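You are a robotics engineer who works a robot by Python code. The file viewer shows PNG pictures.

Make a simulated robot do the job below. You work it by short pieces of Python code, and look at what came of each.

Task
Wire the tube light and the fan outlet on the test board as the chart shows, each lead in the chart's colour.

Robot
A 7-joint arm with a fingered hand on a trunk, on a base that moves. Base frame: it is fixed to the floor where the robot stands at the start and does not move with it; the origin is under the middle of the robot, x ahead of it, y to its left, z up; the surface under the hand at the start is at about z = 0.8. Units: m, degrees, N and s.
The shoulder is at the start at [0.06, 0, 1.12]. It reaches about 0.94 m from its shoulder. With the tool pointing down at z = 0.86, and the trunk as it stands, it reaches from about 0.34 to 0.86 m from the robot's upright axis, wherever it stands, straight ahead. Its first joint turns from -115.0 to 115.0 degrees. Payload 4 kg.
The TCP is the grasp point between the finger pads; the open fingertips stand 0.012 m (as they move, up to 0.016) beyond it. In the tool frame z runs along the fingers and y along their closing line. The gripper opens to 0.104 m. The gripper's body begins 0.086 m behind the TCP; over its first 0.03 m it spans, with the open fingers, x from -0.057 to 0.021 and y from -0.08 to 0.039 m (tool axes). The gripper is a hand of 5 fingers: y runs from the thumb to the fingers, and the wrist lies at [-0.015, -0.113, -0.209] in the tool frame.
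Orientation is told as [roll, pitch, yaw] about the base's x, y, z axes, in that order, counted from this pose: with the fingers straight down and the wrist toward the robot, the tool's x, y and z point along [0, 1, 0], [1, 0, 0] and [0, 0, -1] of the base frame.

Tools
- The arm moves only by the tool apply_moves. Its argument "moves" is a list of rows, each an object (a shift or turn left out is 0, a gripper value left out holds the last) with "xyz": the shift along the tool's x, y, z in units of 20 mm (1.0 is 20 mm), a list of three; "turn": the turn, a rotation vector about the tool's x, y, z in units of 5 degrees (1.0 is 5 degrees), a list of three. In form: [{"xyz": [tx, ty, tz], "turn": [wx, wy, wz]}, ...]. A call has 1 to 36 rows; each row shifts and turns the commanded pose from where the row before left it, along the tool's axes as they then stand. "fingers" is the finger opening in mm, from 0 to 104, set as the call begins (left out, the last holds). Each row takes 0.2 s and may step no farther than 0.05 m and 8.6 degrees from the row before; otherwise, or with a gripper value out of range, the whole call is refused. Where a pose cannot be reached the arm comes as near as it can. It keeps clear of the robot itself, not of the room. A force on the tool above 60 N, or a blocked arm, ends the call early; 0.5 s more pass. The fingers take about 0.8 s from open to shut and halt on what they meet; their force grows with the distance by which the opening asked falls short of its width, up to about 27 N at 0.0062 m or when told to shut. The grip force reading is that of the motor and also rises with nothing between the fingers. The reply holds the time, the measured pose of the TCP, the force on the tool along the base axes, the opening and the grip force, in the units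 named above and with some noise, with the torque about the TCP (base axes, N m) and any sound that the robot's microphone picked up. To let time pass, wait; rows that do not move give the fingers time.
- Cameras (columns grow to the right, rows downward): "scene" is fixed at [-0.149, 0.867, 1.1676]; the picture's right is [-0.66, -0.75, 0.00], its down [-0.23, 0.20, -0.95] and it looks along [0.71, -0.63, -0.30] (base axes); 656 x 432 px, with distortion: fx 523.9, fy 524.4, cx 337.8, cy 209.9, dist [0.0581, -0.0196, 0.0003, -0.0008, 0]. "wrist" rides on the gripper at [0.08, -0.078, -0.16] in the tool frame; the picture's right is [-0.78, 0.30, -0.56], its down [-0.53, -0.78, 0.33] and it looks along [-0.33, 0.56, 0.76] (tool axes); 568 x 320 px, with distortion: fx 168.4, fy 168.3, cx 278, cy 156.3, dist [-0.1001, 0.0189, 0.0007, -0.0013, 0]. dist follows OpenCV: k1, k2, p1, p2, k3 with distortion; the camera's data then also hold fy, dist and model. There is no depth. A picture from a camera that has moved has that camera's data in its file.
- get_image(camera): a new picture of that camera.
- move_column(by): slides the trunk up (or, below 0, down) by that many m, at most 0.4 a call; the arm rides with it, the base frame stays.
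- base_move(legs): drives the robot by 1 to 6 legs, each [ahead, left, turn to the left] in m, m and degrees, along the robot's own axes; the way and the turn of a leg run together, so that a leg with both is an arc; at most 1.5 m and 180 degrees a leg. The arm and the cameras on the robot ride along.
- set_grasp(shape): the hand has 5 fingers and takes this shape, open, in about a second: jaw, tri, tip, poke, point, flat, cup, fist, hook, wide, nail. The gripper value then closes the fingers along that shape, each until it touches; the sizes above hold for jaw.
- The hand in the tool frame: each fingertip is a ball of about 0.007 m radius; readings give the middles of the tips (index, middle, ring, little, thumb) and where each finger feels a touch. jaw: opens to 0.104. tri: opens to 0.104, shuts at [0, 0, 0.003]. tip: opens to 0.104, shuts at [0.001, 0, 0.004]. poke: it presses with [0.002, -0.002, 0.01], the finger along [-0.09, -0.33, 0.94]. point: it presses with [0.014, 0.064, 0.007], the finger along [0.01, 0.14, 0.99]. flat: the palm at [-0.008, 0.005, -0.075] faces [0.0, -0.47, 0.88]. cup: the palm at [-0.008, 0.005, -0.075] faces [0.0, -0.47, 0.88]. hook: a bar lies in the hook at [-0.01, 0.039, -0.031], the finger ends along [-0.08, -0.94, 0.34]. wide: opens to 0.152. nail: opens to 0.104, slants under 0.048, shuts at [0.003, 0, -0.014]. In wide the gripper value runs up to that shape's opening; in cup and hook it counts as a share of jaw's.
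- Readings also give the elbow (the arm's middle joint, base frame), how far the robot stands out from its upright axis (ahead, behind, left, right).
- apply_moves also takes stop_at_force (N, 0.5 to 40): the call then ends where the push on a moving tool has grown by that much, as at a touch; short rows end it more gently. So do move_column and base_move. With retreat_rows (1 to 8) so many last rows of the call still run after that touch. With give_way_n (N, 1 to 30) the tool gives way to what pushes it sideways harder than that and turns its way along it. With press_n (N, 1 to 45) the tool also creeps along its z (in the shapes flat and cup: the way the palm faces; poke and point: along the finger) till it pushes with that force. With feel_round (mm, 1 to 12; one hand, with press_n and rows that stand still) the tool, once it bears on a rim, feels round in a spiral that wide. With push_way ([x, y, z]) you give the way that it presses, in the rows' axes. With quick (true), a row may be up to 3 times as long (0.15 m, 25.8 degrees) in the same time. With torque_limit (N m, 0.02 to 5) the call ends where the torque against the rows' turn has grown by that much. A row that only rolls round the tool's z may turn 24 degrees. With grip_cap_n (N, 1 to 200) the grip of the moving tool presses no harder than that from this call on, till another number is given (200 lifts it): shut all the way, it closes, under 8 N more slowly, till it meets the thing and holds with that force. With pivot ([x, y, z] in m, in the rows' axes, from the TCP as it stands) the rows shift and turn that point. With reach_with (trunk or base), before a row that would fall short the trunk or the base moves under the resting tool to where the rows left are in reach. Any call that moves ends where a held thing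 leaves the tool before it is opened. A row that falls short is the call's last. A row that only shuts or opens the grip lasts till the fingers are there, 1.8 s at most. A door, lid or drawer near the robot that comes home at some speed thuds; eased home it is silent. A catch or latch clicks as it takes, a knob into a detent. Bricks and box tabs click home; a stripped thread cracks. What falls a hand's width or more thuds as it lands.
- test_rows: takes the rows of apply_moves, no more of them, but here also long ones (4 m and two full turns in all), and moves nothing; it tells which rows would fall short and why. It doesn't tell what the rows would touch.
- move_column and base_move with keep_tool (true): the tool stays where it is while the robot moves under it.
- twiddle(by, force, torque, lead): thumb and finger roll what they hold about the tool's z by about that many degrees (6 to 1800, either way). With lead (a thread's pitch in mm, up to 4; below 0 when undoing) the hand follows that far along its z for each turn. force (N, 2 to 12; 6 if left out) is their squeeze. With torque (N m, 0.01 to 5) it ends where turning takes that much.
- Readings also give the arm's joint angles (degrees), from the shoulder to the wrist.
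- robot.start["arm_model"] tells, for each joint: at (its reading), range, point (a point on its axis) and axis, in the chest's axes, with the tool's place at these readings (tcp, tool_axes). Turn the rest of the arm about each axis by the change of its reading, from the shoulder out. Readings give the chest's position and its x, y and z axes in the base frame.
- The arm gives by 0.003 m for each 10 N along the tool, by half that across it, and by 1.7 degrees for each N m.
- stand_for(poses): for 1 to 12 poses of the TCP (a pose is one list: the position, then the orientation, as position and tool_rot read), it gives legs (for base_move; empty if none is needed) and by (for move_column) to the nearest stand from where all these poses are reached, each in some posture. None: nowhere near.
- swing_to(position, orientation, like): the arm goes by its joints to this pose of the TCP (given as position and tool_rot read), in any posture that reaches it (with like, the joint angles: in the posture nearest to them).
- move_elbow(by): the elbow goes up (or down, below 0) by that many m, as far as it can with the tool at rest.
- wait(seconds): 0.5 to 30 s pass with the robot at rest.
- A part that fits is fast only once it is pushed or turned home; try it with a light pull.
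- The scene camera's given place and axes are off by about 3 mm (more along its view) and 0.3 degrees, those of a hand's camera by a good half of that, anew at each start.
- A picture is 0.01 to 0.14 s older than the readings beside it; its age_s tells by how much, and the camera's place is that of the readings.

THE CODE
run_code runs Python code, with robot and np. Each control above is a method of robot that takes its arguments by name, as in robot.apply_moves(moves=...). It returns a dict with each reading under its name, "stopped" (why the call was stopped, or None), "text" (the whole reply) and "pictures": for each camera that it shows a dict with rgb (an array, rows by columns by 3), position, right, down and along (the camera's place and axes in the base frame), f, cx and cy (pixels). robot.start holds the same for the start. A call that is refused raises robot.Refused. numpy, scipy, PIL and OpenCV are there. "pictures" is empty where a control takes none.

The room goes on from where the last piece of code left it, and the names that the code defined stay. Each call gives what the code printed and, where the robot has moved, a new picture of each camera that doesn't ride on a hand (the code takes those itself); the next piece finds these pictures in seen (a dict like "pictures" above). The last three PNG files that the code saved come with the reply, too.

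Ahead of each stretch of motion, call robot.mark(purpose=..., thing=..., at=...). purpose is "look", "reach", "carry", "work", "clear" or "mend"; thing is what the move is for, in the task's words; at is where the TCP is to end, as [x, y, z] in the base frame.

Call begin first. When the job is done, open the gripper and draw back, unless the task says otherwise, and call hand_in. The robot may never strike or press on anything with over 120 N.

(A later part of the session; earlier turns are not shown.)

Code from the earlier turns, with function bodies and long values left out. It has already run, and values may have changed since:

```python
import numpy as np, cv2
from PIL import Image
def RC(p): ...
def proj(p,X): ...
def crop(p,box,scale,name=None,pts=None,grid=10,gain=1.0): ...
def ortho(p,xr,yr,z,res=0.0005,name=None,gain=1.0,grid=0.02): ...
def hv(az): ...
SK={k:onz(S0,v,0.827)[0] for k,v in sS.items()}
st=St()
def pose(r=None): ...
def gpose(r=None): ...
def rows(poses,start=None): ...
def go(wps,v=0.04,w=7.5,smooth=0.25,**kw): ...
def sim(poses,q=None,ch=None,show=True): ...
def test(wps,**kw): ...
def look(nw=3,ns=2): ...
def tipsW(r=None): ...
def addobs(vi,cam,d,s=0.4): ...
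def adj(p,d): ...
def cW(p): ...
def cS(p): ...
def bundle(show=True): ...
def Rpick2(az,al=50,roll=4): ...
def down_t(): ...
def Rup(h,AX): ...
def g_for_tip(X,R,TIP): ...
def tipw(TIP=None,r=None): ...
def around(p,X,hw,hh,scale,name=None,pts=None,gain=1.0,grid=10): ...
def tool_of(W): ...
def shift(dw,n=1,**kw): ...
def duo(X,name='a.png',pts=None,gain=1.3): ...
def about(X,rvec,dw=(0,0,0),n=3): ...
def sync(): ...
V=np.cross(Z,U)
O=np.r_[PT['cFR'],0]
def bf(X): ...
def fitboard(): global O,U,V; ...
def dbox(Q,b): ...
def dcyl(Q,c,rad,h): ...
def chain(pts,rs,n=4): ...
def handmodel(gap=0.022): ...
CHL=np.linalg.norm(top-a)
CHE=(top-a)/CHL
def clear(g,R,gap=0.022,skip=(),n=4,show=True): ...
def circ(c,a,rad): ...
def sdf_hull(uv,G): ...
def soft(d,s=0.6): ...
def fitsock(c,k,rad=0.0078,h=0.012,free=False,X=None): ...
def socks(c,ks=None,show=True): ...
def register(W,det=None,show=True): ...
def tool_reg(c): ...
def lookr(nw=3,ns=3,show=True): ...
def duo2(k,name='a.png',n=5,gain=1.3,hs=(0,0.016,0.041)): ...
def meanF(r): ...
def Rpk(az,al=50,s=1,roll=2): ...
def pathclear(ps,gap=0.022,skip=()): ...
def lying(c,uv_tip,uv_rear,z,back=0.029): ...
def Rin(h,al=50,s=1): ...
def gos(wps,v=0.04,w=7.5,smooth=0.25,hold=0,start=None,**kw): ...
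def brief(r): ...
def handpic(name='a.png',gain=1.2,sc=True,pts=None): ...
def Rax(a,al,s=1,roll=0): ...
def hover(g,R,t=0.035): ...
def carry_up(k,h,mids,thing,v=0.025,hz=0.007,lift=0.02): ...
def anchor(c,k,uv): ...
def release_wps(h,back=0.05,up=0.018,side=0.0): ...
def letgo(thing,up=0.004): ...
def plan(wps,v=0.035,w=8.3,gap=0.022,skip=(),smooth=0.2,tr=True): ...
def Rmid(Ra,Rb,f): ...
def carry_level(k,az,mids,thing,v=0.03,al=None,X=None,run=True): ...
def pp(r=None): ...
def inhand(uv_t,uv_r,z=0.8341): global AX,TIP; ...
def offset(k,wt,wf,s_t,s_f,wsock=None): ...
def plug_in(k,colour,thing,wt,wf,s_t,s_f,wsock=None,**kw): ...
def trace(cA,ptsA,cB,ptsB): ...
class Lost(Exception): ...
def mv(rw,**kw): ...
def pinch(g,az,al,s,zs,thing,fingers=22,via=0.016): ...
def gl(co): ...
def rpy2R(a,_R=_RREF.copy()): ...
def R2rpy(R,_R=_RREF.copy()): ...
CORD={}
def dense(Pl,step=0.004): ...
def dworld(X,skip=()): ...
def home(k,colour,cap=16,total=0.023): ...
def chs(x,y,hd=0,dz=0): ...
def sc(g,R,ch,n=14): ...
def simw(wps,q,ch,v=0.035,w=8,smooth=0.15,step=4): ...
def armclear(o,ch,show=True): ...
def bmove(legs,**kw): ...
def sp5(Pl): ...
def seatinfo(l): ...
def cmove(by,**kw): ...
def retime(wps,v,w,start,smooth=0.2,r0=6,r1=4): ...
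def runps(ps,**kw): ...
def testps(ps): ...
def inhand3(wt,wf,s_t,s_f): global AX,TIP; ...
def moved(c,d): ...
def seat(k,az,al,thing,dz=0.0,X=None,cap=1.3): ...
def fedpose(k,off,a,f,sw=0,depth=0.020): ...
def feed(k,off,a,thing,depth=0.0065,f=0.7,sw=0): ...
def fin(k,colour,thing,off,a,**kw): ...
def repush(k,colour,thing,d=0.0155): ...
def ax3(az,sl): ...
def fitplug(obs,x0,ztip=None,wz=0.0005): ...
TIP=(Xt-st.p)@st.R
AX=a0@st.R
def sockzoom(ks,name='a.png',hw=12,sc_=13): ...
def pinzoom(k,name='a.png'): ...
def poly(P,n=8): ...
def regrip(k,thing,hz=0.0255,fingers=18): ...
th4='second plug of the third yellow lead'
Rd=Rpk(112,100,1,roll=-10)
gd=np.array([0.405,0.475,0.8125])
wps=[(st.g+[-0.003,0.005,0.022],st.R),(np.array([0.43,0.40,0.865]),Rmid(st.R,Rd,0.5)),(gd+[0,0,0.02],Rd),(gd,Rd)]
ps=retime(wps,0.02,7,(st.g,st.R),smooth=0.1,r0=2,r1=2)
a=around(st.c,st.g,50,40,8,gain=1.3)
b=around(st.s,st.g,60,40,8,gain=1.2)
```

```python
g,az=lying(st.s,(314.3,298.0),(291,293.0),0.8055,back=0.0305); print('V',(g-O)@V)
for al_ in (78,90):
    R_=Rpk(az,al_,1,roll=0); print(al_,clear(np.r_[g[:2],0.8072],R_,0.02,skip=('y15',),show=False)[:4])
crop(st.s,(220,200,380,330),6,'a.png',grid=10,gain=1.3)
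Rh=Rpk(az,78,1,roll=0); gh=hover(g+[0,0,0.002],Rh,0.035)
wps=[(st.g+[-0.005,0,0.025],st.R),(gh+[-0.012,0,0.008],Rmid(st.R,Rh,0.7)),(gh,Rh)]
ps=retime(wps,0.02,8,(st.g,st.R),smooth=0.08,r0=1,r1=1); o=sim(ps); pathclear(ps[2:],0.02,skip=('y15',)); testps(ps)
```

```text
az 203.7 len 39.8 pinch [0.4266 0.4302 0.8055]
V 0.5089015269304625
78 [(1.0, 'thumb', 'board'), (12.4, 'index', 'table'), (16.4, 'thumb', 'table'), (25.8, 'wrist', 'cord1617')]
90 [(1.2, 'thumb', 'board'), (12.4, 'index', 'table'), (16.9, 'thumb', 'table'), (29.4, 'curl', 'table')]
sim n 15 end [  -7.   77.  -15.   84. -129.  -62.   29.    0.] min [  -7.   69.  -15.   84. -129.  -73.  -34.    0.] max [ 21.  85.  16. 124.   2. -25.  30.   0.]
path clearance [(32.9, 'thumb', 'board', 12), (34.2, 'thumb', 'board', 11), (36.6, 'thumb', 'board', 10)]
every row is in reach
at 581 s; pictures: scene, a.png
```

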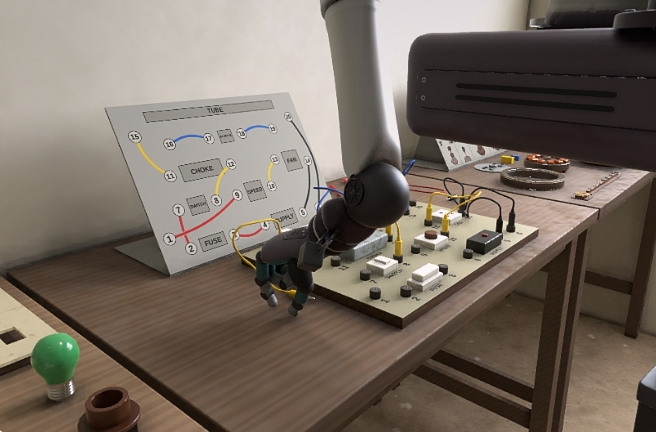

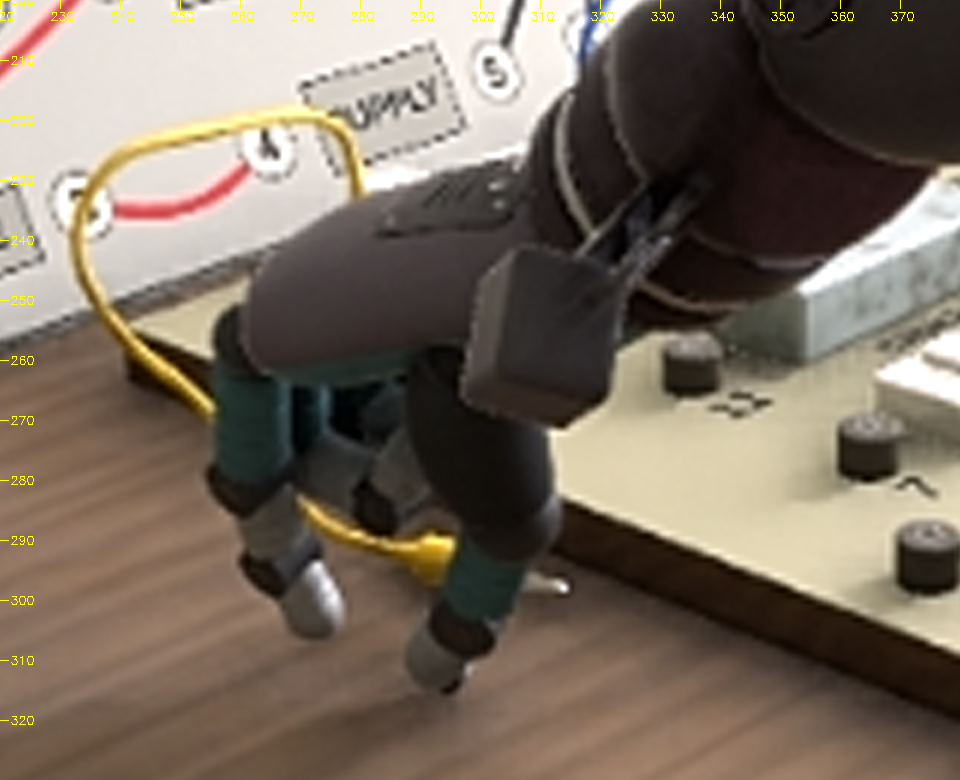

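```python
Rh=Rpk(az,92,1,roll=0); gh=hover(g+[0,0,0.002],Rh,0.035)
wps=[(st.g+[-0.005,0,0.025],st.R),(gh+[-0.012,0,0.008],Rmid(st.R,Rh,0.7)),(gh,Rh)]
ps=retime(wps,0.02,8,(st.g,st.R),smooth=0.08,r0=1,r1=1); o=sim(ps); pathclear(ps[2:],0.02,skip=('y15',))
robot.mark(purpose='reach',thing=th4,at=[float(x) for x in g])
runps(ps); lookr(4,3)
a=around(st.c,g,45,32,10,gain=1.2); b=around(st.s,g,32,32,10,gain=1.2); Image.fromarray(np.hstack([a,b])).save('a.png')
```

```text
sim n 14 end [  -2.   73.  -11.   95. -119.  -52.    7.    0.] min [  -2.   69.  -11.   95. -119.  -73.  -35.    0.] max [ 14.  85.  16. 124.   2. -38.   7.   0.]
path clearance [(30.6, 'thumb', 'board', 11), (31.7, 'thumb', 'board', 10), (33.8, 'thumb', 'board', 9)]
t 583.8 G [0.4177 0.4126 0.8378] F [ 0.5 -1.2  0. ] grip 0.0 d 35.8  q [-1, 73, -10, 94, -120, -51, 7]   
register: few sockets [1]
reg n 1 rot [ 0.05 -0.06  0.02] mm [-0.6 -0.8 -0.3] med res 0.15
view 164 G(reg) [0.4174 0.4129 0.8372] [ -2.   -0.  113.9] reading-reg [ 0.3 -0.3  0.6]
at 584 s; pictures: scene, a.png
```

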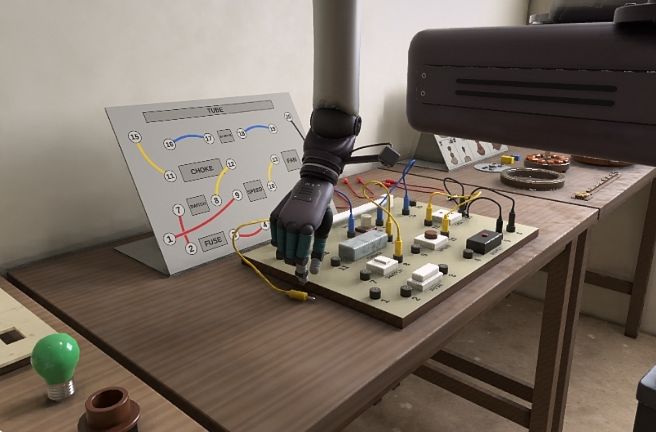

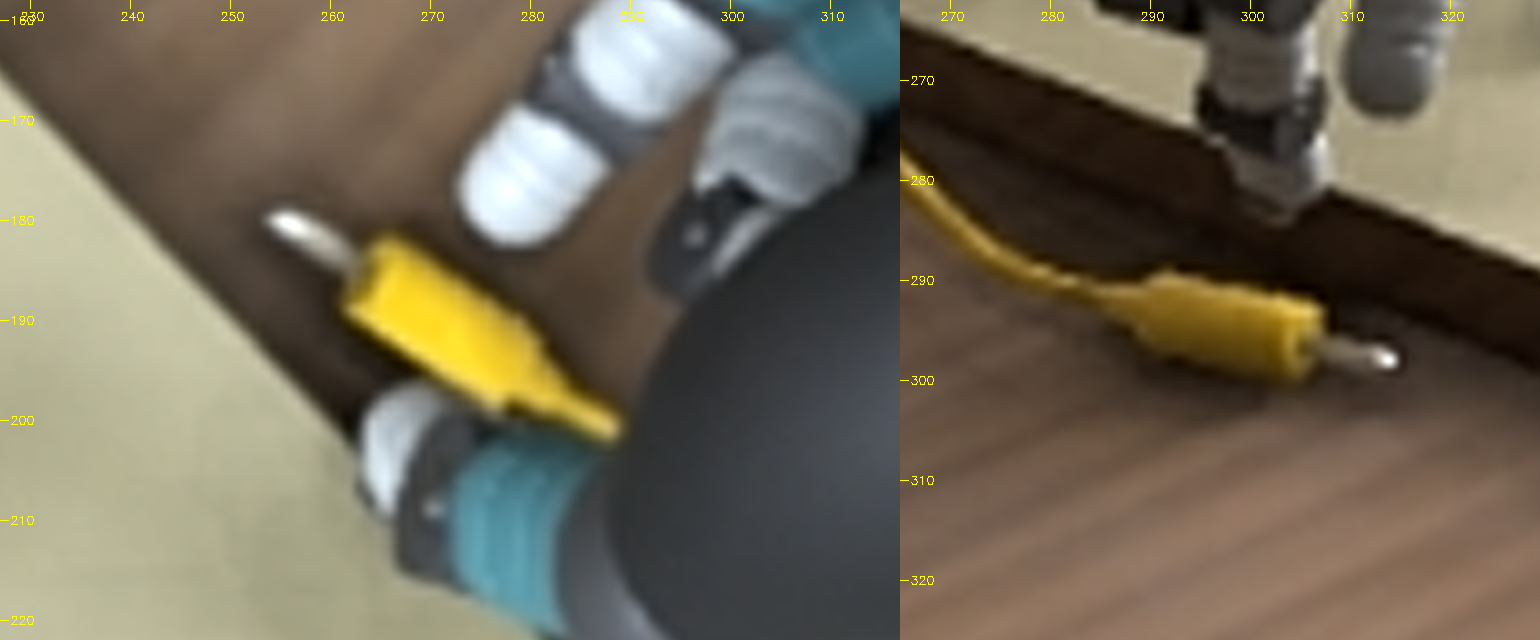

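```python
def pinch2(g,az,al,zs,thing,fingers=18,side=0.001,roll=0,h=0.0074):
    R=Rpk(az,al,1,roll=roll)
    robot.mark(purpose='reach',thing=thing,at=[float(g[0]),float(g[1]),zs+0.012])
    gg=np.r_[g[:2],zs+h]+R[:,1]*side*[1,1,0]; wp=[(gg,R)]
    if st.g[2]>zs+h+0.024: wp=[(gg+[0,0,0.016],R)]+wp
    gos(wp,v=0.014,smooth=0.1,fingers=fingers)
    r=mv([{'xyz':[0,0,0]}]*2,fingers=0,grip_cap_n=5)
    st.hold=dict(al=al,s=1,az=az); d=r['fingertips'][0][1]-r['fingertips'][4][1]; seatinfo(r); print('pp',pp())
    if not 0.018<d<0.026: raise Lost('pinch width %.4f'%d)
    return r
tipX,aX=fitplug([(st.c,(254.2,179.4),0),(st.c,(264,185.6),0.016),(st.c,(278.3,194.8),0.041),(st.s,(314.6,298.2),0),(st.s,(305.6,296.2),0.016),(st.s,(290,293),0.041)],[0.40,0.42,0.8055,203,0])
g,az=lying(st.c,(254.2,179.4),(278.3,194.8),0.8055,back=0.031); print(tipX-aX*0.031)
R_=Rpk(az,92,1,roll=0); clear(np.r_[g[:2],0.8067]+R_[:,1]*0.002,R_,0.018,skip=('y15',))
```

```text
tip [0.3998 0.4173 0.8046] az 203.3 slope 0.2 sd [0.2 0.3 0.4 0.7 0.8] res [ 0.1  0.2 -0.   0.1 -0.2 -0.4 -0.1  0.  -0.5 -0.1  0.6 -0.1]
az 202.7 len 41.7 pinch [0.4283 0.4289 0.8055]
[0.4283 0.4296 0.8047]
[(1.0, 'thumb', 'board'), (11.8, 'index', 'table'), (16.4, 'thumb', 'table'), (29.2, 'curl', 'table')]
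at 584 s; pictures: none, as the robot has not moved
```

```python
g=np.array([0.4283,0.4293,0.8055]); az=203
r=pinch2(g,az,92,0.7993,th4,fingers=17,side=0.002)
wps=carry_level(1,184,[((0.38,0.40,0.858),194)],th4,v=0.02)
lookr(3,3); handpic(); seatinfo(st.r); print(pp())
```

```text
t 585.1 G [0.4284 0.4307 0.8088] F [-0.5 -0.1  3.6] grip 0.1 d 31.0 touch IT q [-2, 78, -8, 90, -118, -49, 8]   
t 586.1 G [0.4283 0.4325 0.8104] F [-0.8  1.   5.6] grip 5.2 d 22.0 touch IT q [-2, 78, -8, 90, -118, -49, 9]   
586.1 touch dz [np.float64(-4.5), np.float64(-1.5)] d 22.0 gap 0.0034 F 5.55 grip 5.2 Gz 0.8104
pp [0.0004 0.001  0.0038]
sim n 9 end [ 11.  70. -10. 115. -98. -43. -14.   0.] min [  -3.   68.  -10.   91. -118.  -51.  -14.    0.] max [ 11.  77.  -9. 116. -98. -43.   8.   0.]
path clearance [(10.4, 'tips', 's1', 7), (19.4, 'tips', 's1', 6), (24.8, 'tips', 's1', 5)]
t 587.3 G [0.4284 0.4321 0.8199] F [-0.4  0.4 -0.7] grip 5.1 d 21.7 touch IT q [-2, 76, -8, 91, -118, -49, 9]   
t 589.6 G [0.3261 0.3648 0.8472] F [ 0.1  0.2 -0.1] grip 4.6 d 21.7 touch IT q [15, 69, -6, 116, -100, -39, -13]   
reg n 2 rot [-0.01 -0.01 -0.01] mm [-0.1  0.1 -0.1] med res 0.09
view 165 G(reg) [0.3271 0.3647 0.8454] [-2.   2.  93.8] reading-reg [-1.   0.1  1.8]
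589.6 touch dz [np.float64(-0.6), np.float64(-1.0)] d 21.7 gap 0.0044 F -0.1 grip 4.6 Gz 0.8472
[0.0003 0.0009 0.0043]
at 590 s; pictures: scene, a.png
```

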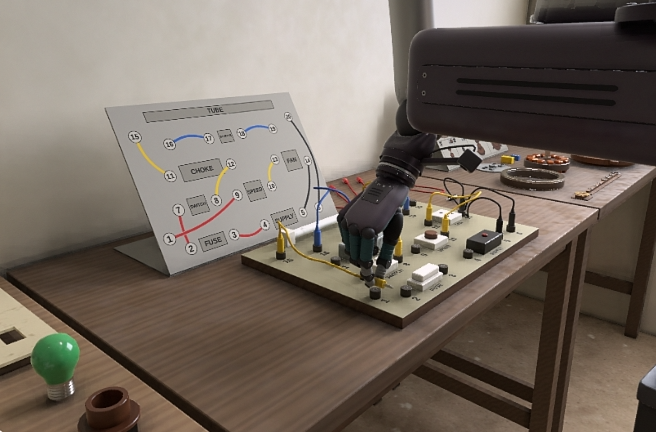

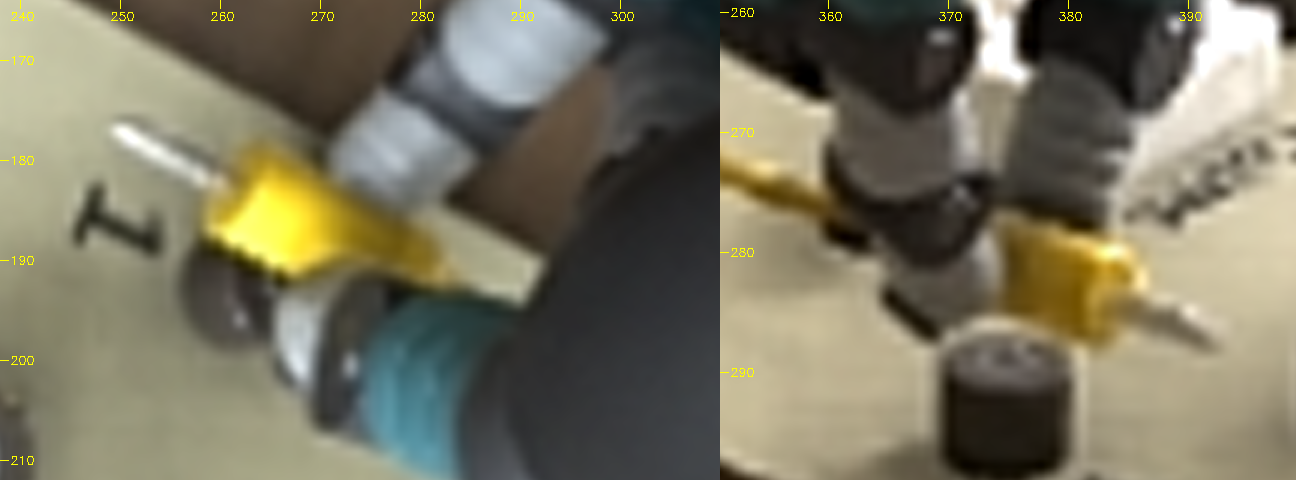

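```python
seat(1,184,52,th4,dz=0.0003,X=SK[1]-hv(184)*0.002)
```

```text
t 590.7 G [0.3297 0.3642 0.8378] F [-0.4 -0.9  4.3] grip 5.3 d 21.7 touch IT q [14, 70, -6, 114, -101, -40, -13]   
t 592.9 G [0.3305 0.3628 0.8362] F [0.6 0.1 1.6] grip 1.2 d 22.1 touch IT q [-3, 84, -20, 84, -129, -72, 49]   
register: few sockets []
view 166 G(reg) [0.3301 0.3628 0.8347] [38.1  2.1 94.1] reading-reg [0.4 0.  1.5]
pinch above the plug axis, mm: 0.5 pp [0.0003 0.0007 0.0046]
592.9 touch dz [np.float64(0.4), np.float64(-0.8)] d 22.1 gap 0.0018 F 1.58 grip 1.2 Gz 0.8362
at 593 s; pictures: scene, a.png
```

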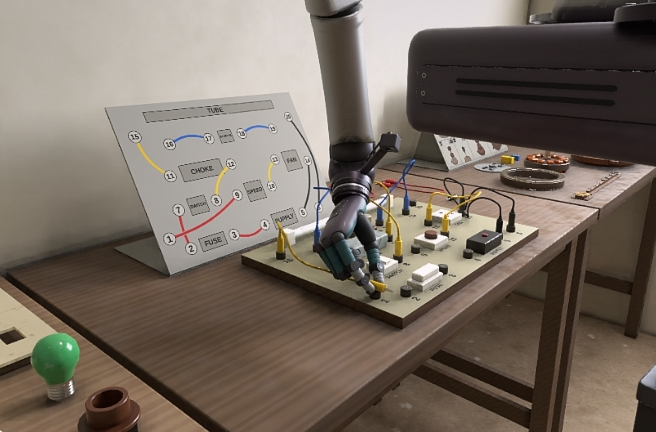

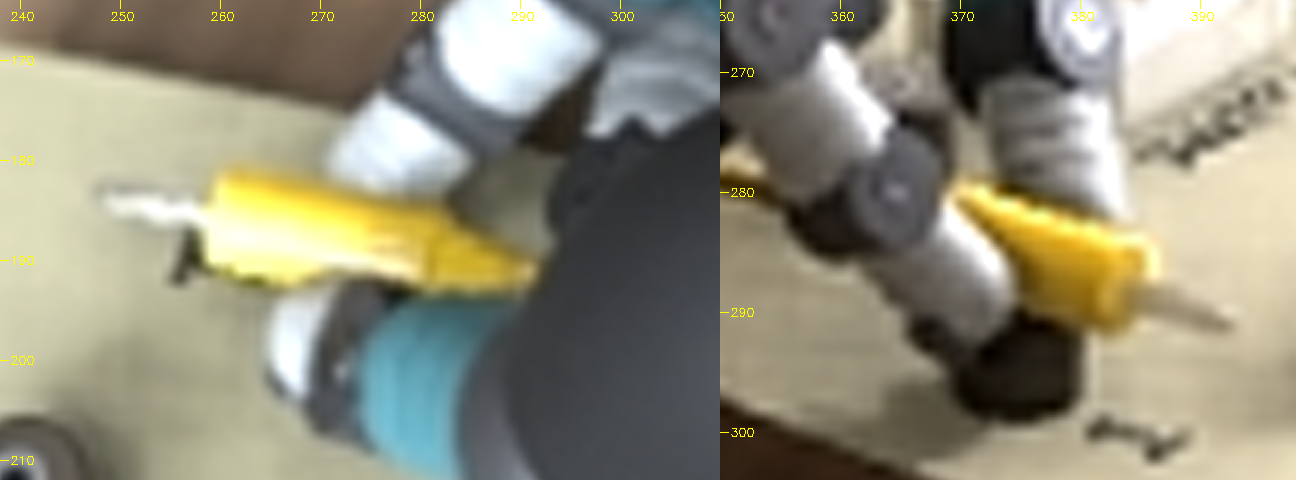

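```python
mv([{'xyz':[0,0,0]}],fingers=0,grip_cap_n=7)
inhand((248,183.6),(281,188.7))
Ri=Rup(150,AX); gi=g_for_tip(SK[11]+[0,0,0.007],Ri,TIP); clear(gi-[0,0,0.027],Ri,0.012,skip=('s11','y15'))
wps=[(st.g+[0.003,0,0.02],st.R),(np.array([0.365,0.37,0.88]),Rmid(st.R,Ri,0.35)),(np.array([0.42,0.355,0.89]),Rmid(st.R,Ri,0.8)),(gi+[0,0,0.014],Ri),(gi,Ri)]
ps=retime(wps,0.018,7,(st.g,st.R),smooth=0.12,r0=3,r1=3); o=sim(ps); pathclear(ps[3:],0.012,skip=('s11','y15'))
robot.mark(purpose='carry',thing=th4+' to socket 11',at=[float(x) for x in gi])
if testps(ps):
    runps(ps); duo2(11,hs=(0,0.007,0.023,0.048)); pinzoom(11,'b.png')
```

```text
t 593.7 G [0.3307 0.3627 0.8361] F [0.1 0.3 1.1] grip 6.6 d 19.5 touch IT q [-3, 84, -20, 84, -129, -72, 49]   
TIP [ 0.0256 -0.0022  0.0243] AX [ 0.7791 -0.1116  0.6169] len 0.03984395616661788
[(5.0, 'tips', 'choke'), (7.9, 'thumb', 'choke'), (15.6, 'thumb', 'switch'), (25.0, 'thumb', 'board')]
sim n 19 end [ 14.  85.  -4. 120. -30. -88. -69.   0.] min [  -6.   62.  -24.   85. -127.  -88.  -69.    0.] max [ 14.  85.  -4. 127. -29. -44.  48.   0.]
path clearance [(18.4, 'tips', 'choke', 15), (20.9, 'tips', 'choke', 14), (27.9, 'tips', 's1', 0)]
every row is in reach
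t 598.0 G [0.4518 0.3285 0.869 ] F [0.4 0.  0.8] grip 6.5 d 20.7 touch IT q [15, 85, -4, 120, -30, -88, -69]   
register: few sockets []
view 167 G(reg) [0.4536 0.3282 0.8675] [-51.6  -6.7  59.9] reading-reg [-1.8  0.3  1.5]
at 598 s; pictures: scene, a.png, b.png
```

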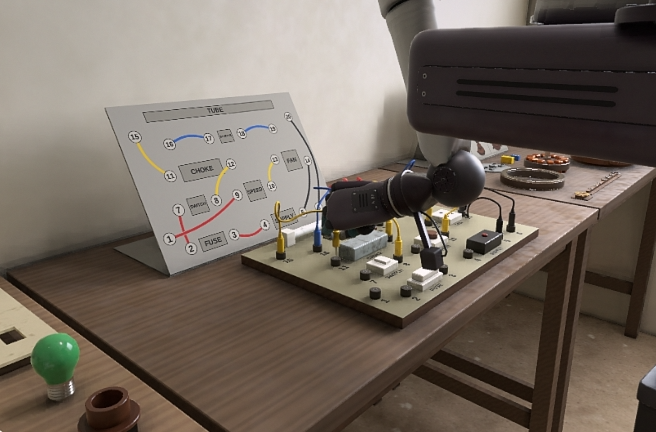

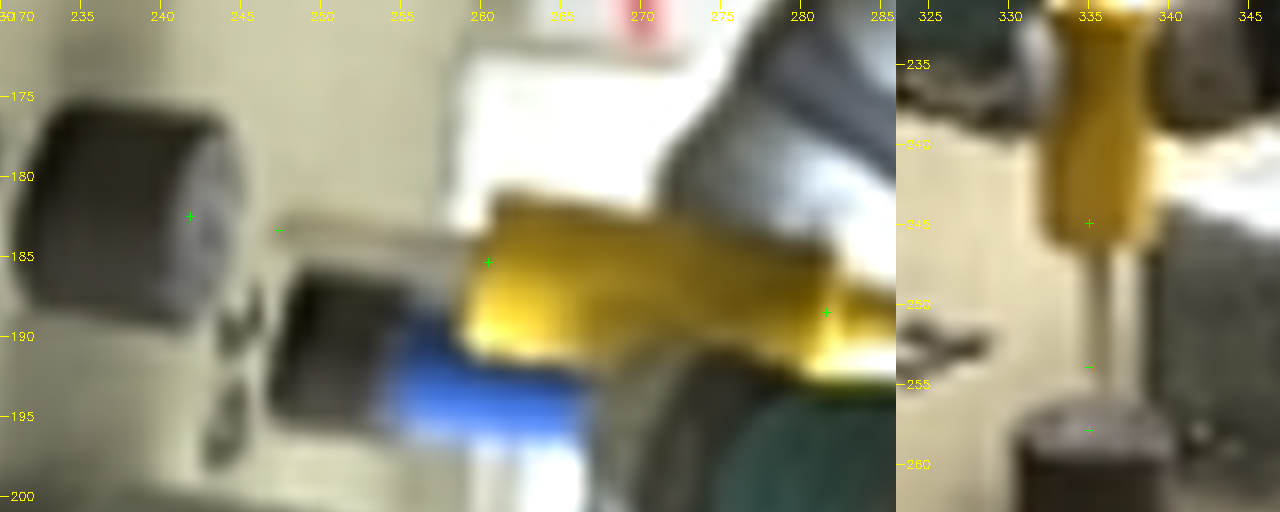

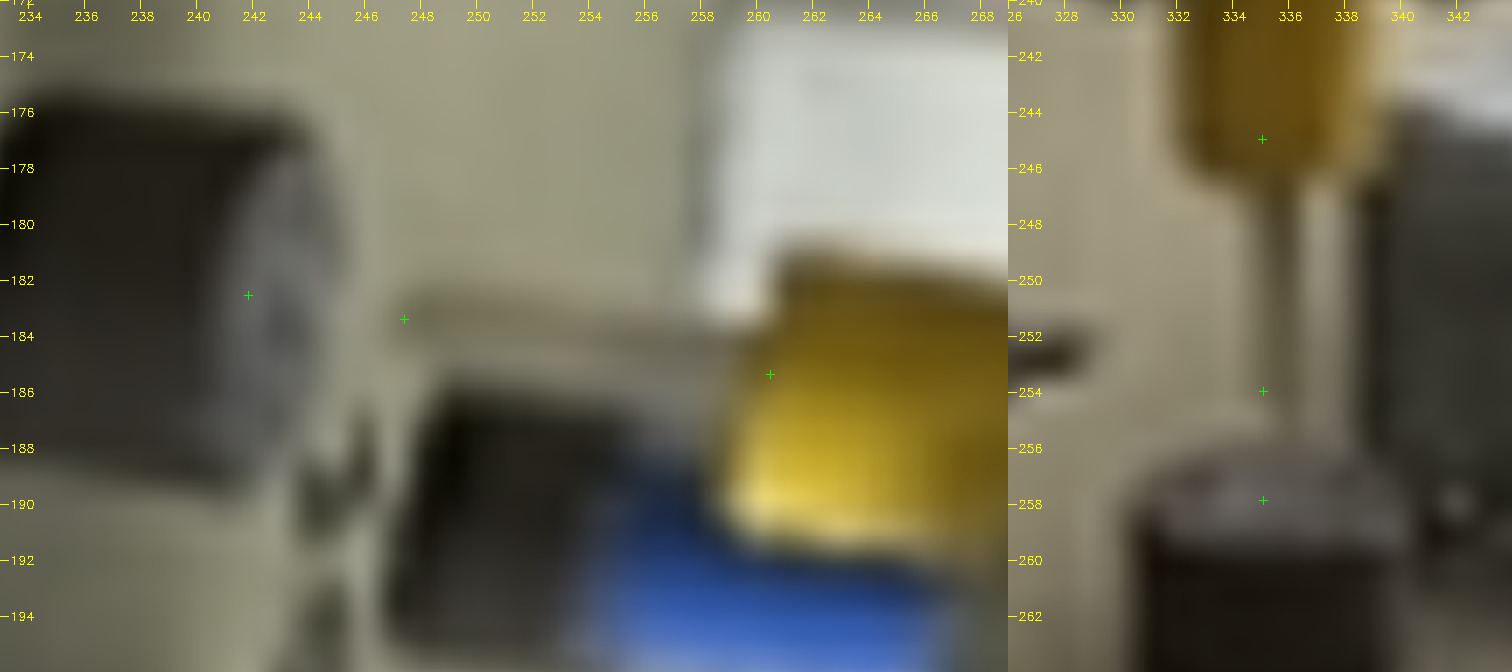

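```python
off,a=offset(11,(247.4,184.0),(260.3,186.0),(335.7,255.0),(335.3,245.8),wsock=(242.6,183.0))
off[:2]*=0.8
if np.linalg.norm(off[:2])<0.004: fin(11,'yellow',th4,off,a,f=0.3)
```

```text
tip mm [-1.5 -0.1  6.1] [array([-0.36, -0.15]), array([ 0.01, -0.28])] lean [ 4.3 -0.7] len 15.7
t 599.7 G [0.4552 0.3278 0.8566] F [0.3 0.1 3.9] grip 6.8 d 20.6 touch IT q [15, 87, -3, 118, -30, -88, -69]   
t 600.2 G [0.4553 0.328  0.8566] F [0.6 0.4 3.5] grip 15.9 d 20.9 touch IT q [15, 87, -3, 118, -30, -88, -69]   
t 602.2 G [0.4524 0.3281 0.8423] F [-2.9  0.3 13.3] grip 16.2 d 20.1 touch IT q [15, 89, -3, 115, -30, -89, -69] heard: snap  
register: few sockets []
view 168 G(reg) [0.4553 0.3286 0.8403] [-52.   -7.   59.9] reading-reg [-2.9 -0.6  2.1]
{19: 'blue', 18: 'blue', 13: 'yellow', 10: 'yellow', 14: 'black', 5: 'black', 6: 'black', 16: 'blue', 17: 'blue', 8: 'yellow', 12: 'yellow', 15: 'yellow', 11: 'yellow'}
at 602 s; pictures: scene, a.png
```

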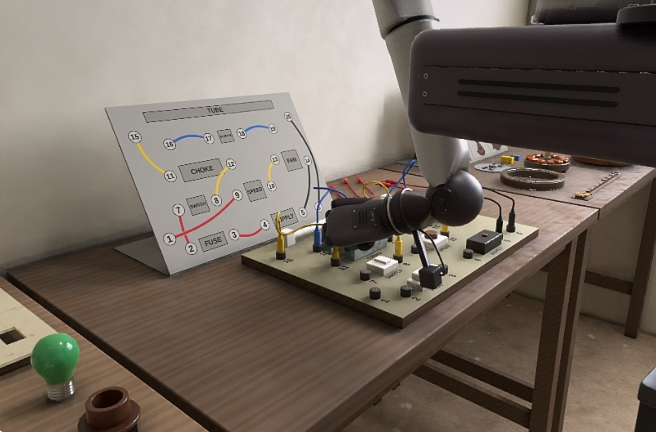

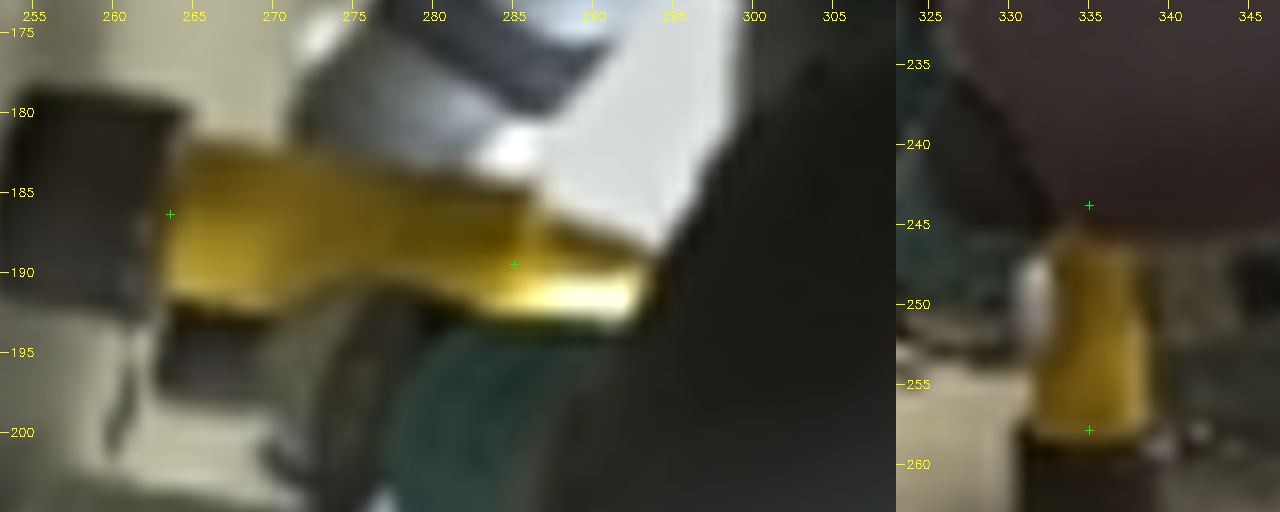

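```python
print({k:np.round(v[::max(1,len(v)//6)],3).tolist() for k,v in CORD.items()})
# earlier wrist views that see the red leads
best=[]
for i,v in enumerate(st.views):
    if 'c' in v:
        c=v['c']; Pq=np.array([[0.87,0.0,0.8],[0.88,-0.12,0.8],[0.79,-0.17,0.8],[0.65,-0.2,0.8]]); cc=(Pq-c['position'])@RC(c).T
        uv=proj(c,Pq); ok=(cc[:,2]>0.05).all() and (uv[:,0]>0).all() and (uv[:,0]<568).all() and (uv[:,1]>0).all() and (uv[:,1]<320).all()
        if ok: best.append((i,v['r']['t'],np.round(c['position'],2).tolist(),np.round(uv[0]).tolist(),np.round(uv[2]).tolist()))
for b in best: print(b)
```

```text
{'y1013': [[0.414, 0.087, 0.863], [0.411, 0.051, 0.887], [0.399, 0.021, 0.892], [0.411, -0.016, 0.884], [0.443, -0.011, 0.873], [0.462, 0.017, 0.877], [0.475, 0.049, 0.878]], 'k5': [[0.342, 0.017, 0.863], [0.351, 0.018, 0.883], [0.373, 0.016, 0.889], [0.393, 0.009, 0.882], [0.409, 0.001, 0.871], [0.424, -0.007, 0.858], [0.435, -0.02, 0.84]], 'k14': [[0.472, -0.047, 0.863], [0.483, -0.044, 0.89], [0.507, -0.042, 0.895], [0.517, -0.06, 0.887], [0.509, -0.06, 0.864], [0.496, -0.059, 0.839], [0.475, -0.057, 0.82]], 'k6': [[0.349, -0.037, 0.863], [0.364, -0.044, 0.883], [0.393, -0.057, 0.893], [0.417, -0.07, 0.887], [0.443, -0.086, 0.873], [0.461, -0.094, 0.852], [0.478, -0.099, 0.824]], 'y812': [[0.394, 0.24, 0.863], [0.404, 0.246, 0.888], [0.435, 0.258, 0.908], [0.471, 0.261, 0.921], [0.485, 0.235, 0.933], [0.48, 0.199, 0.914], [0.473, 0.181, 0.869]], 'y15': [[0.567, 0.421, 0.806], [0.578, 0.435, 0.84], [0.588, 0.455, 0.875], [0.585, 0.455, 0.905], [0.575, 0.435, 0.912], [0.545, 0.39, 0.88]]}
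(15, 44.1, [0.48, 0.09, 1.02], [328.0, 95.0], [371.0, 157.0])
(16, 47.7, [0.48, 0.09, 1.01], [329.0, 91.0], [374.0, 154.0])
(17, 49.8, [0.49, -0.01, 1.01], [342.0, 81.0], [426.0, 120.0])
(18, 51.0, [0.49, -0.02, 1.01], [342.0, 80.0], [427.0, 119.0])
(23, 71.7, [0.48, -0.08, 1.04], [315.0, 87.0], [351.0, 151.0])
(24, 75.1, [0.47, -0.04, 0.97], [330.0, 80.0], [360.0, 156.0])
(25, 77.6, [0.39, 0.03, 1.01], [311.0, 56.0], [347.0, 115.0])
(26, 80.8, [0.38, 0.12, 0.88], [314.0, 45.0], [305.0, 117.0])
(27, 85.6, [0.39, -0.04, 1.06], [286.0, 86.0], [351.0, 94.0])
(39, 122.5, [0.41, 0.03, 1.03], [328.0, 65.0], [400.0, 88.0])
(40, 124.7, [0.4, 0.02, 1.02], [328.0, 62.0], [401.0, 86.0])
(41, 125.6, [0.4, 0.02, 1.01], [328.0, 61.0], [401.0, 85.0])
(42, 128.2, [0.4, 0.04, 1.01], [305.0, 60.0], [377.0, 76.0])
(55, 164.4, [0.41, -0.19, 1.05], [376.0, 236.0], [350.0, 301.0])
(57, 172.4, [0.38, -0.21, 0.98], [406.0, 210.0], [397.0, 277.0])
(58, 173.6, [0.38, -0.2, 0.97], [408.0, 212.0], [399.0, 281.0])
(59, 175.5, [0.36, -0.15, 1.04], [366.0, 145.0], [367.0, 202.0])
(62, 187.0, [0.42, 0.02, 1.02], [251.0, 31.0], [314.0, 73.0])
(63, 189.5, [0.39, -0.06, 1.02], [251.0, 61.0], [318.0, 70.0])
(64, 190.2, [0.39, -0.06, 1.02], [251.0, 61.0], [318.0, 70.0])
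(65, 193.6, [0.18, -0.06, 1.0], [296.0, 189.0], [323.0, 228.0])
(71, 213.3, [0.49, -0.24, 1.02], [363.0, 106.0], [366.0, 168.0])
(72, 216.1, [0.5, -0.23, 0.99], [366.0, 96.0], [375.0, 162.0])
(73, 219.8, [0.39, -0.03, 1.02], [353.0, 89.0], [387.0, 149.0])
(74, 222.9, [0.42, -0.11, 1.01], [368.0, 70.0], [432.0, 117.0])
(91, 315.6, [0.55, 0.46, 1.02], [108.0, 101.0], [149.0, 64.0])
(92, 316.8, [0.55, 0.46, 1.02], [109.0, 102.0], [150.0, 64.0])
(93, 318.0, [0.55, 0.46, 1.01], [108.0, 101.0], [149.0, 64.0])
(94, 320.8, [0.55, 0.46, 1.01], [109.0, 101.0], [149.0, 64.0])
(95, 328.7, [0.46, 0.54, 1.48], [74.0, 148.0], [98.0, 111.0])
(96, 339.2, [0.41, -0.31, 1.27], [168.0, 198.0], [114.0, 223.0])
(97, 339.2, [0.41, -0.31, 1.27], [168.0, 198.0], [114.0, 223.0])
(102, 367.9, [0.72, 0.69, 1.02], [302.0, 18.0], [332.0, 20.0])
(114, 414.1, [0.5, 0.59, 0.99], [362.0, 150.0], [377.0, 185.0])
(115, 415.9, [0.5, 0.53, 0.97], [385.0, 163.0], [404.0, 203.0])
(116, 417.8, [0.5, 0.53, 0.97], [385.0, 163.0], [404.0, 203.0])
(162, 577.9, [0.27, 0.54, 0.94], [386.0, 209.0], [403.0, 253.0])
(163, 580.5, [0.27, 0.54, 0.94], [386.0, 209.0], [403.0, 253.0])
at 602 s; pictures: none, as the robot has not moved
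```

```python
ims=[]
for i in (71,96,128):
    v=st.views[i]; ims.append(ortho(v['c'],(0.42,0.95),(-0.32,0.16),0.803,res=0.0008,gain=1.2,grid=0.04))
Image.fromarray(np.hstack(ims)).save('a.png'); print(CHE,CHL)
print([(i,v['r']['t']) for i,v in enumerate(st.views) if 96<=i<=102])
```

```text
[0.4832 0.0592 0.8735] 0.3009620168880677
[(96, 339.2), (97, 339.2), (98, 346.7), (99, 352.0), (100, 361.3), (101, 363.3), (102, 367.9)]
at 602 s; pictures: a.png
```

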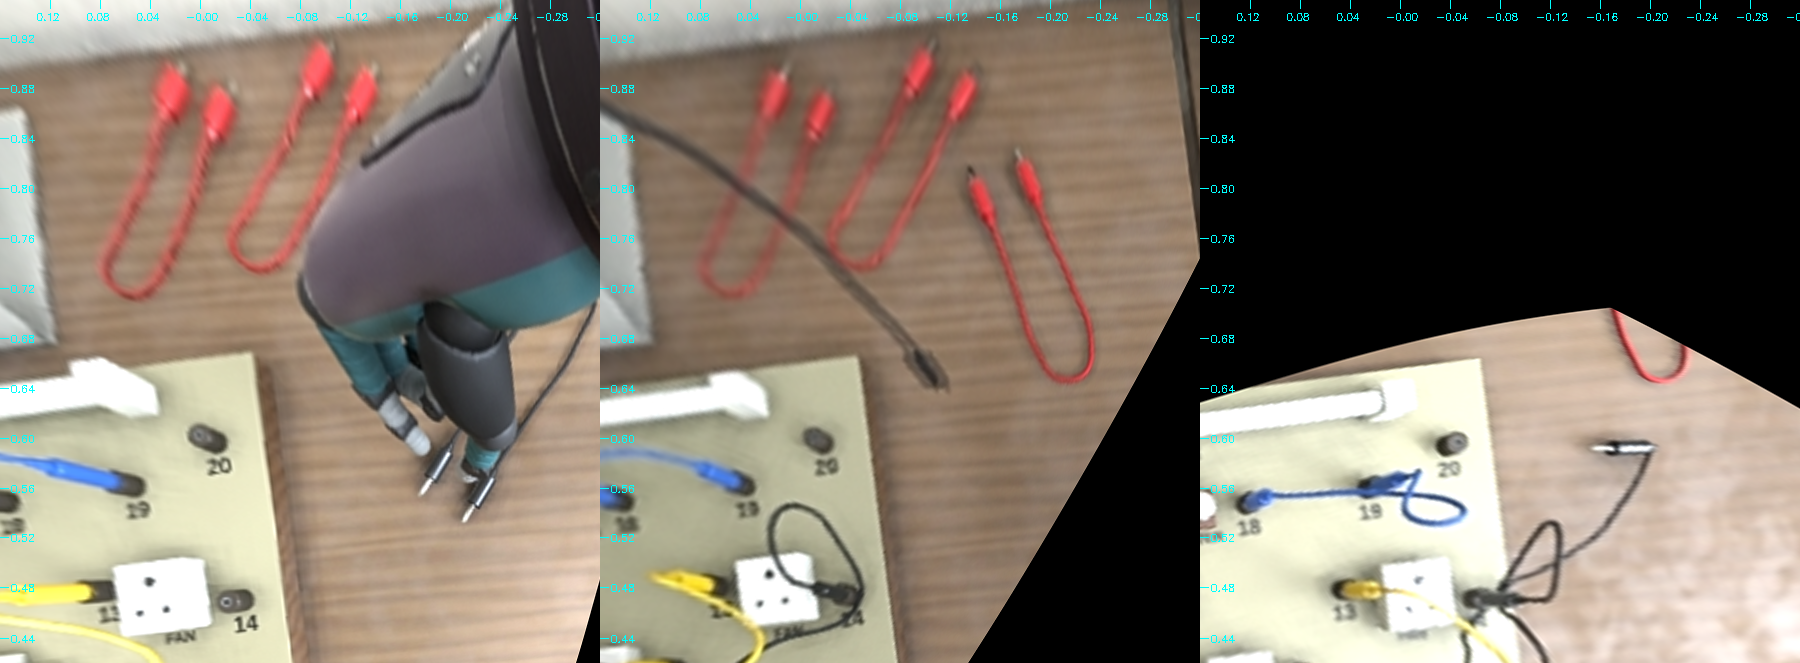

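```python
del CORD['y15']
c71=st.views[71]['c']; c96=st.views[96]['c']
a=around(c96,np.array([0.85,-0.08,0.805]),50,45,9,gain=1.3); b=around(c71,np.array([0.87,-0.05,0.805]),45,45,9,gain=1.3)
Image.fromarray(np.hstack([a,b])).save('a.png')
RED={'A1':((0.872,0.022),343),'A2':((0.857,-0.017),343),'B1':((0.889,-0.093),335),'B2':((0.872,-0.130),335),'C1':((0.793,-0.143),18),'C2':((0.805,-0.182),18)}
for k,(xy,az_) in RED.items():
    for al_ in (52,60,70,78):
        print(k,al_,clear(np.r_[xy,0.8072],Rpk(az_,al_,1,0),0.018,show=False)[:4])
```

```text
A1 52 [(-47.3, 'wrist', 'chart'), (10.6, 'index', 'table'), (11.0, 'curl', 'table'), (12.6, 'thumb', 'table')]
A1 60 [(-37.5, 'wrist', 'chart'), (-5.8, 'cam', 'wall'), (11.4, 'index', 'table'), (14.1, 'thumb', 'table')]
A1 70 [(-36.6, 'cam', 'wall'), (-20.2, 'wrist', 'chart'), (12.1, 'index', 'table'), (15.6, 'thumb', 'table')]
A1 78 [(-61.0, 'cam', 'wall'), (-3.8, 'wrist', 'wall'), (-2.7, 'wrist', 'chart'), (12.4, 'index', 'table')]
A2 52 [(-40.1, 'wrist', 'chart'), (10.6, 'index', 'table'), (11.0, 'curl', 'table'), (12.6, 'thumb', 'table')]
A2 60 [(-48.9, 'wrist', 'chart'), (11.4, 'index', 'table'), (14.0, 'cam', 'wall'), (14.1, 'thumb', 'table')]
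A2 70 [(-30.8, 'wrist', 'chart'), (-16.8, 'cam', 'wall'), (12.1, 'index', 'table'), (15.6, 'thumb', 'table')]
A2 78 [(-41.1, 'cam', 'wall'), (-10.6, 'wrist', 'chart'), (12.4, 'index', 'table'), (16.1, 'wrist', 'wall')]
B1 52 [(3.1, 'cam', 'wall'), (10.6, 'index', 'table'), (11.0, 'curl', 'table'), (12.6, 'thumb', 'table')]
B1 60 [(-19.6, 'cam', 'wall'), (11.4, 'index', 'table'), (14.1, 'thumb', 'table'), (16.9, 'curl', 'table')]
B1 70 [(-48.2, 'cam', 'wall'), (-0.2, 'wrist', 'wall'), (12.1, 'index', 'table'), (15.6, 'thumb', 'table')]
B1 78 [(-70.7, 'cam', 'wall'), (-23.8, 'wrist', 'wall'), (12.4, 'index', 'table'), (15.2, 'thumb', 'wall')]
B2 52 [(10.6, 'index', 'table'), (11.0, 'curl', 'table'), (12.6, 'thumb', 'table'), (24.7, 'cam', 'wall')]
B2 60 [(2.0, 'cam', 'wall'), (11.4, 'index', 'table'), (14.1, 'thumb', 'table'), (16.9, 'curl', 'table')]
B2 70 [(-26.6, 'cam', 'wall'), (12.1, 'index', 'table'), (15.6, 'thumb', 'table'), (21.4, 'wrist', 'wall')]
B2 78 [(-49.1, 'cam', 'wall'), (-2.2, 'wrist', 'wall'), (12.4, 'index', 'table'), (16.4, 'thumb', 'table')]
C1 52 [(10.6, 'index', 'table'), (11.0, 'curl', 'table'), (12.6, 'thumb', 'table'), (38.3, 'palm', 'table')]
C1 60 [(11.4, 'index', 'table'), (14.1, 'thumb', 'table'), (16.9, 'curl', 'table'), (50.4, 'palm', 'table')]
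C1 70 [(12.1, 'index', 'table'), (15.6, 'thumb', 'table'), (23.7, 'curl', 'table'), (63.8, 'palm', 'table')]
C1 78 [(12.4, 'index', 'table'), (16.4, 'thumb', 'table'), (26.8, 'curl', 'table'), (73.1, 'palm', 'table')]
C2 52 [(10.6, 'index', 'table'), (11.0, 'curl', 'table'), (12.6, 'thumb', 'table'), (38.3, 'palm', 'table')]
C2 60 [(11.4, 'index', 'table'), (14.1, 'thumb', 'table'), (16.9, 'curl', 'table'), (50.4, 'palm', 'table')]
C2 70 [(12.1, 'index', 'table'), (15.6, 'thumb', 'table'), (23.7, 'curl', 'table'), (63.8, 'palm', 'table')]
C2 78 [(12.4, 'index', 'table'), (16.4, 'thumb', 'table'), (26.8, 'curl', 'table'), (73.1, 'palm', 'table')]
at 602 s; pictures: a.png
```

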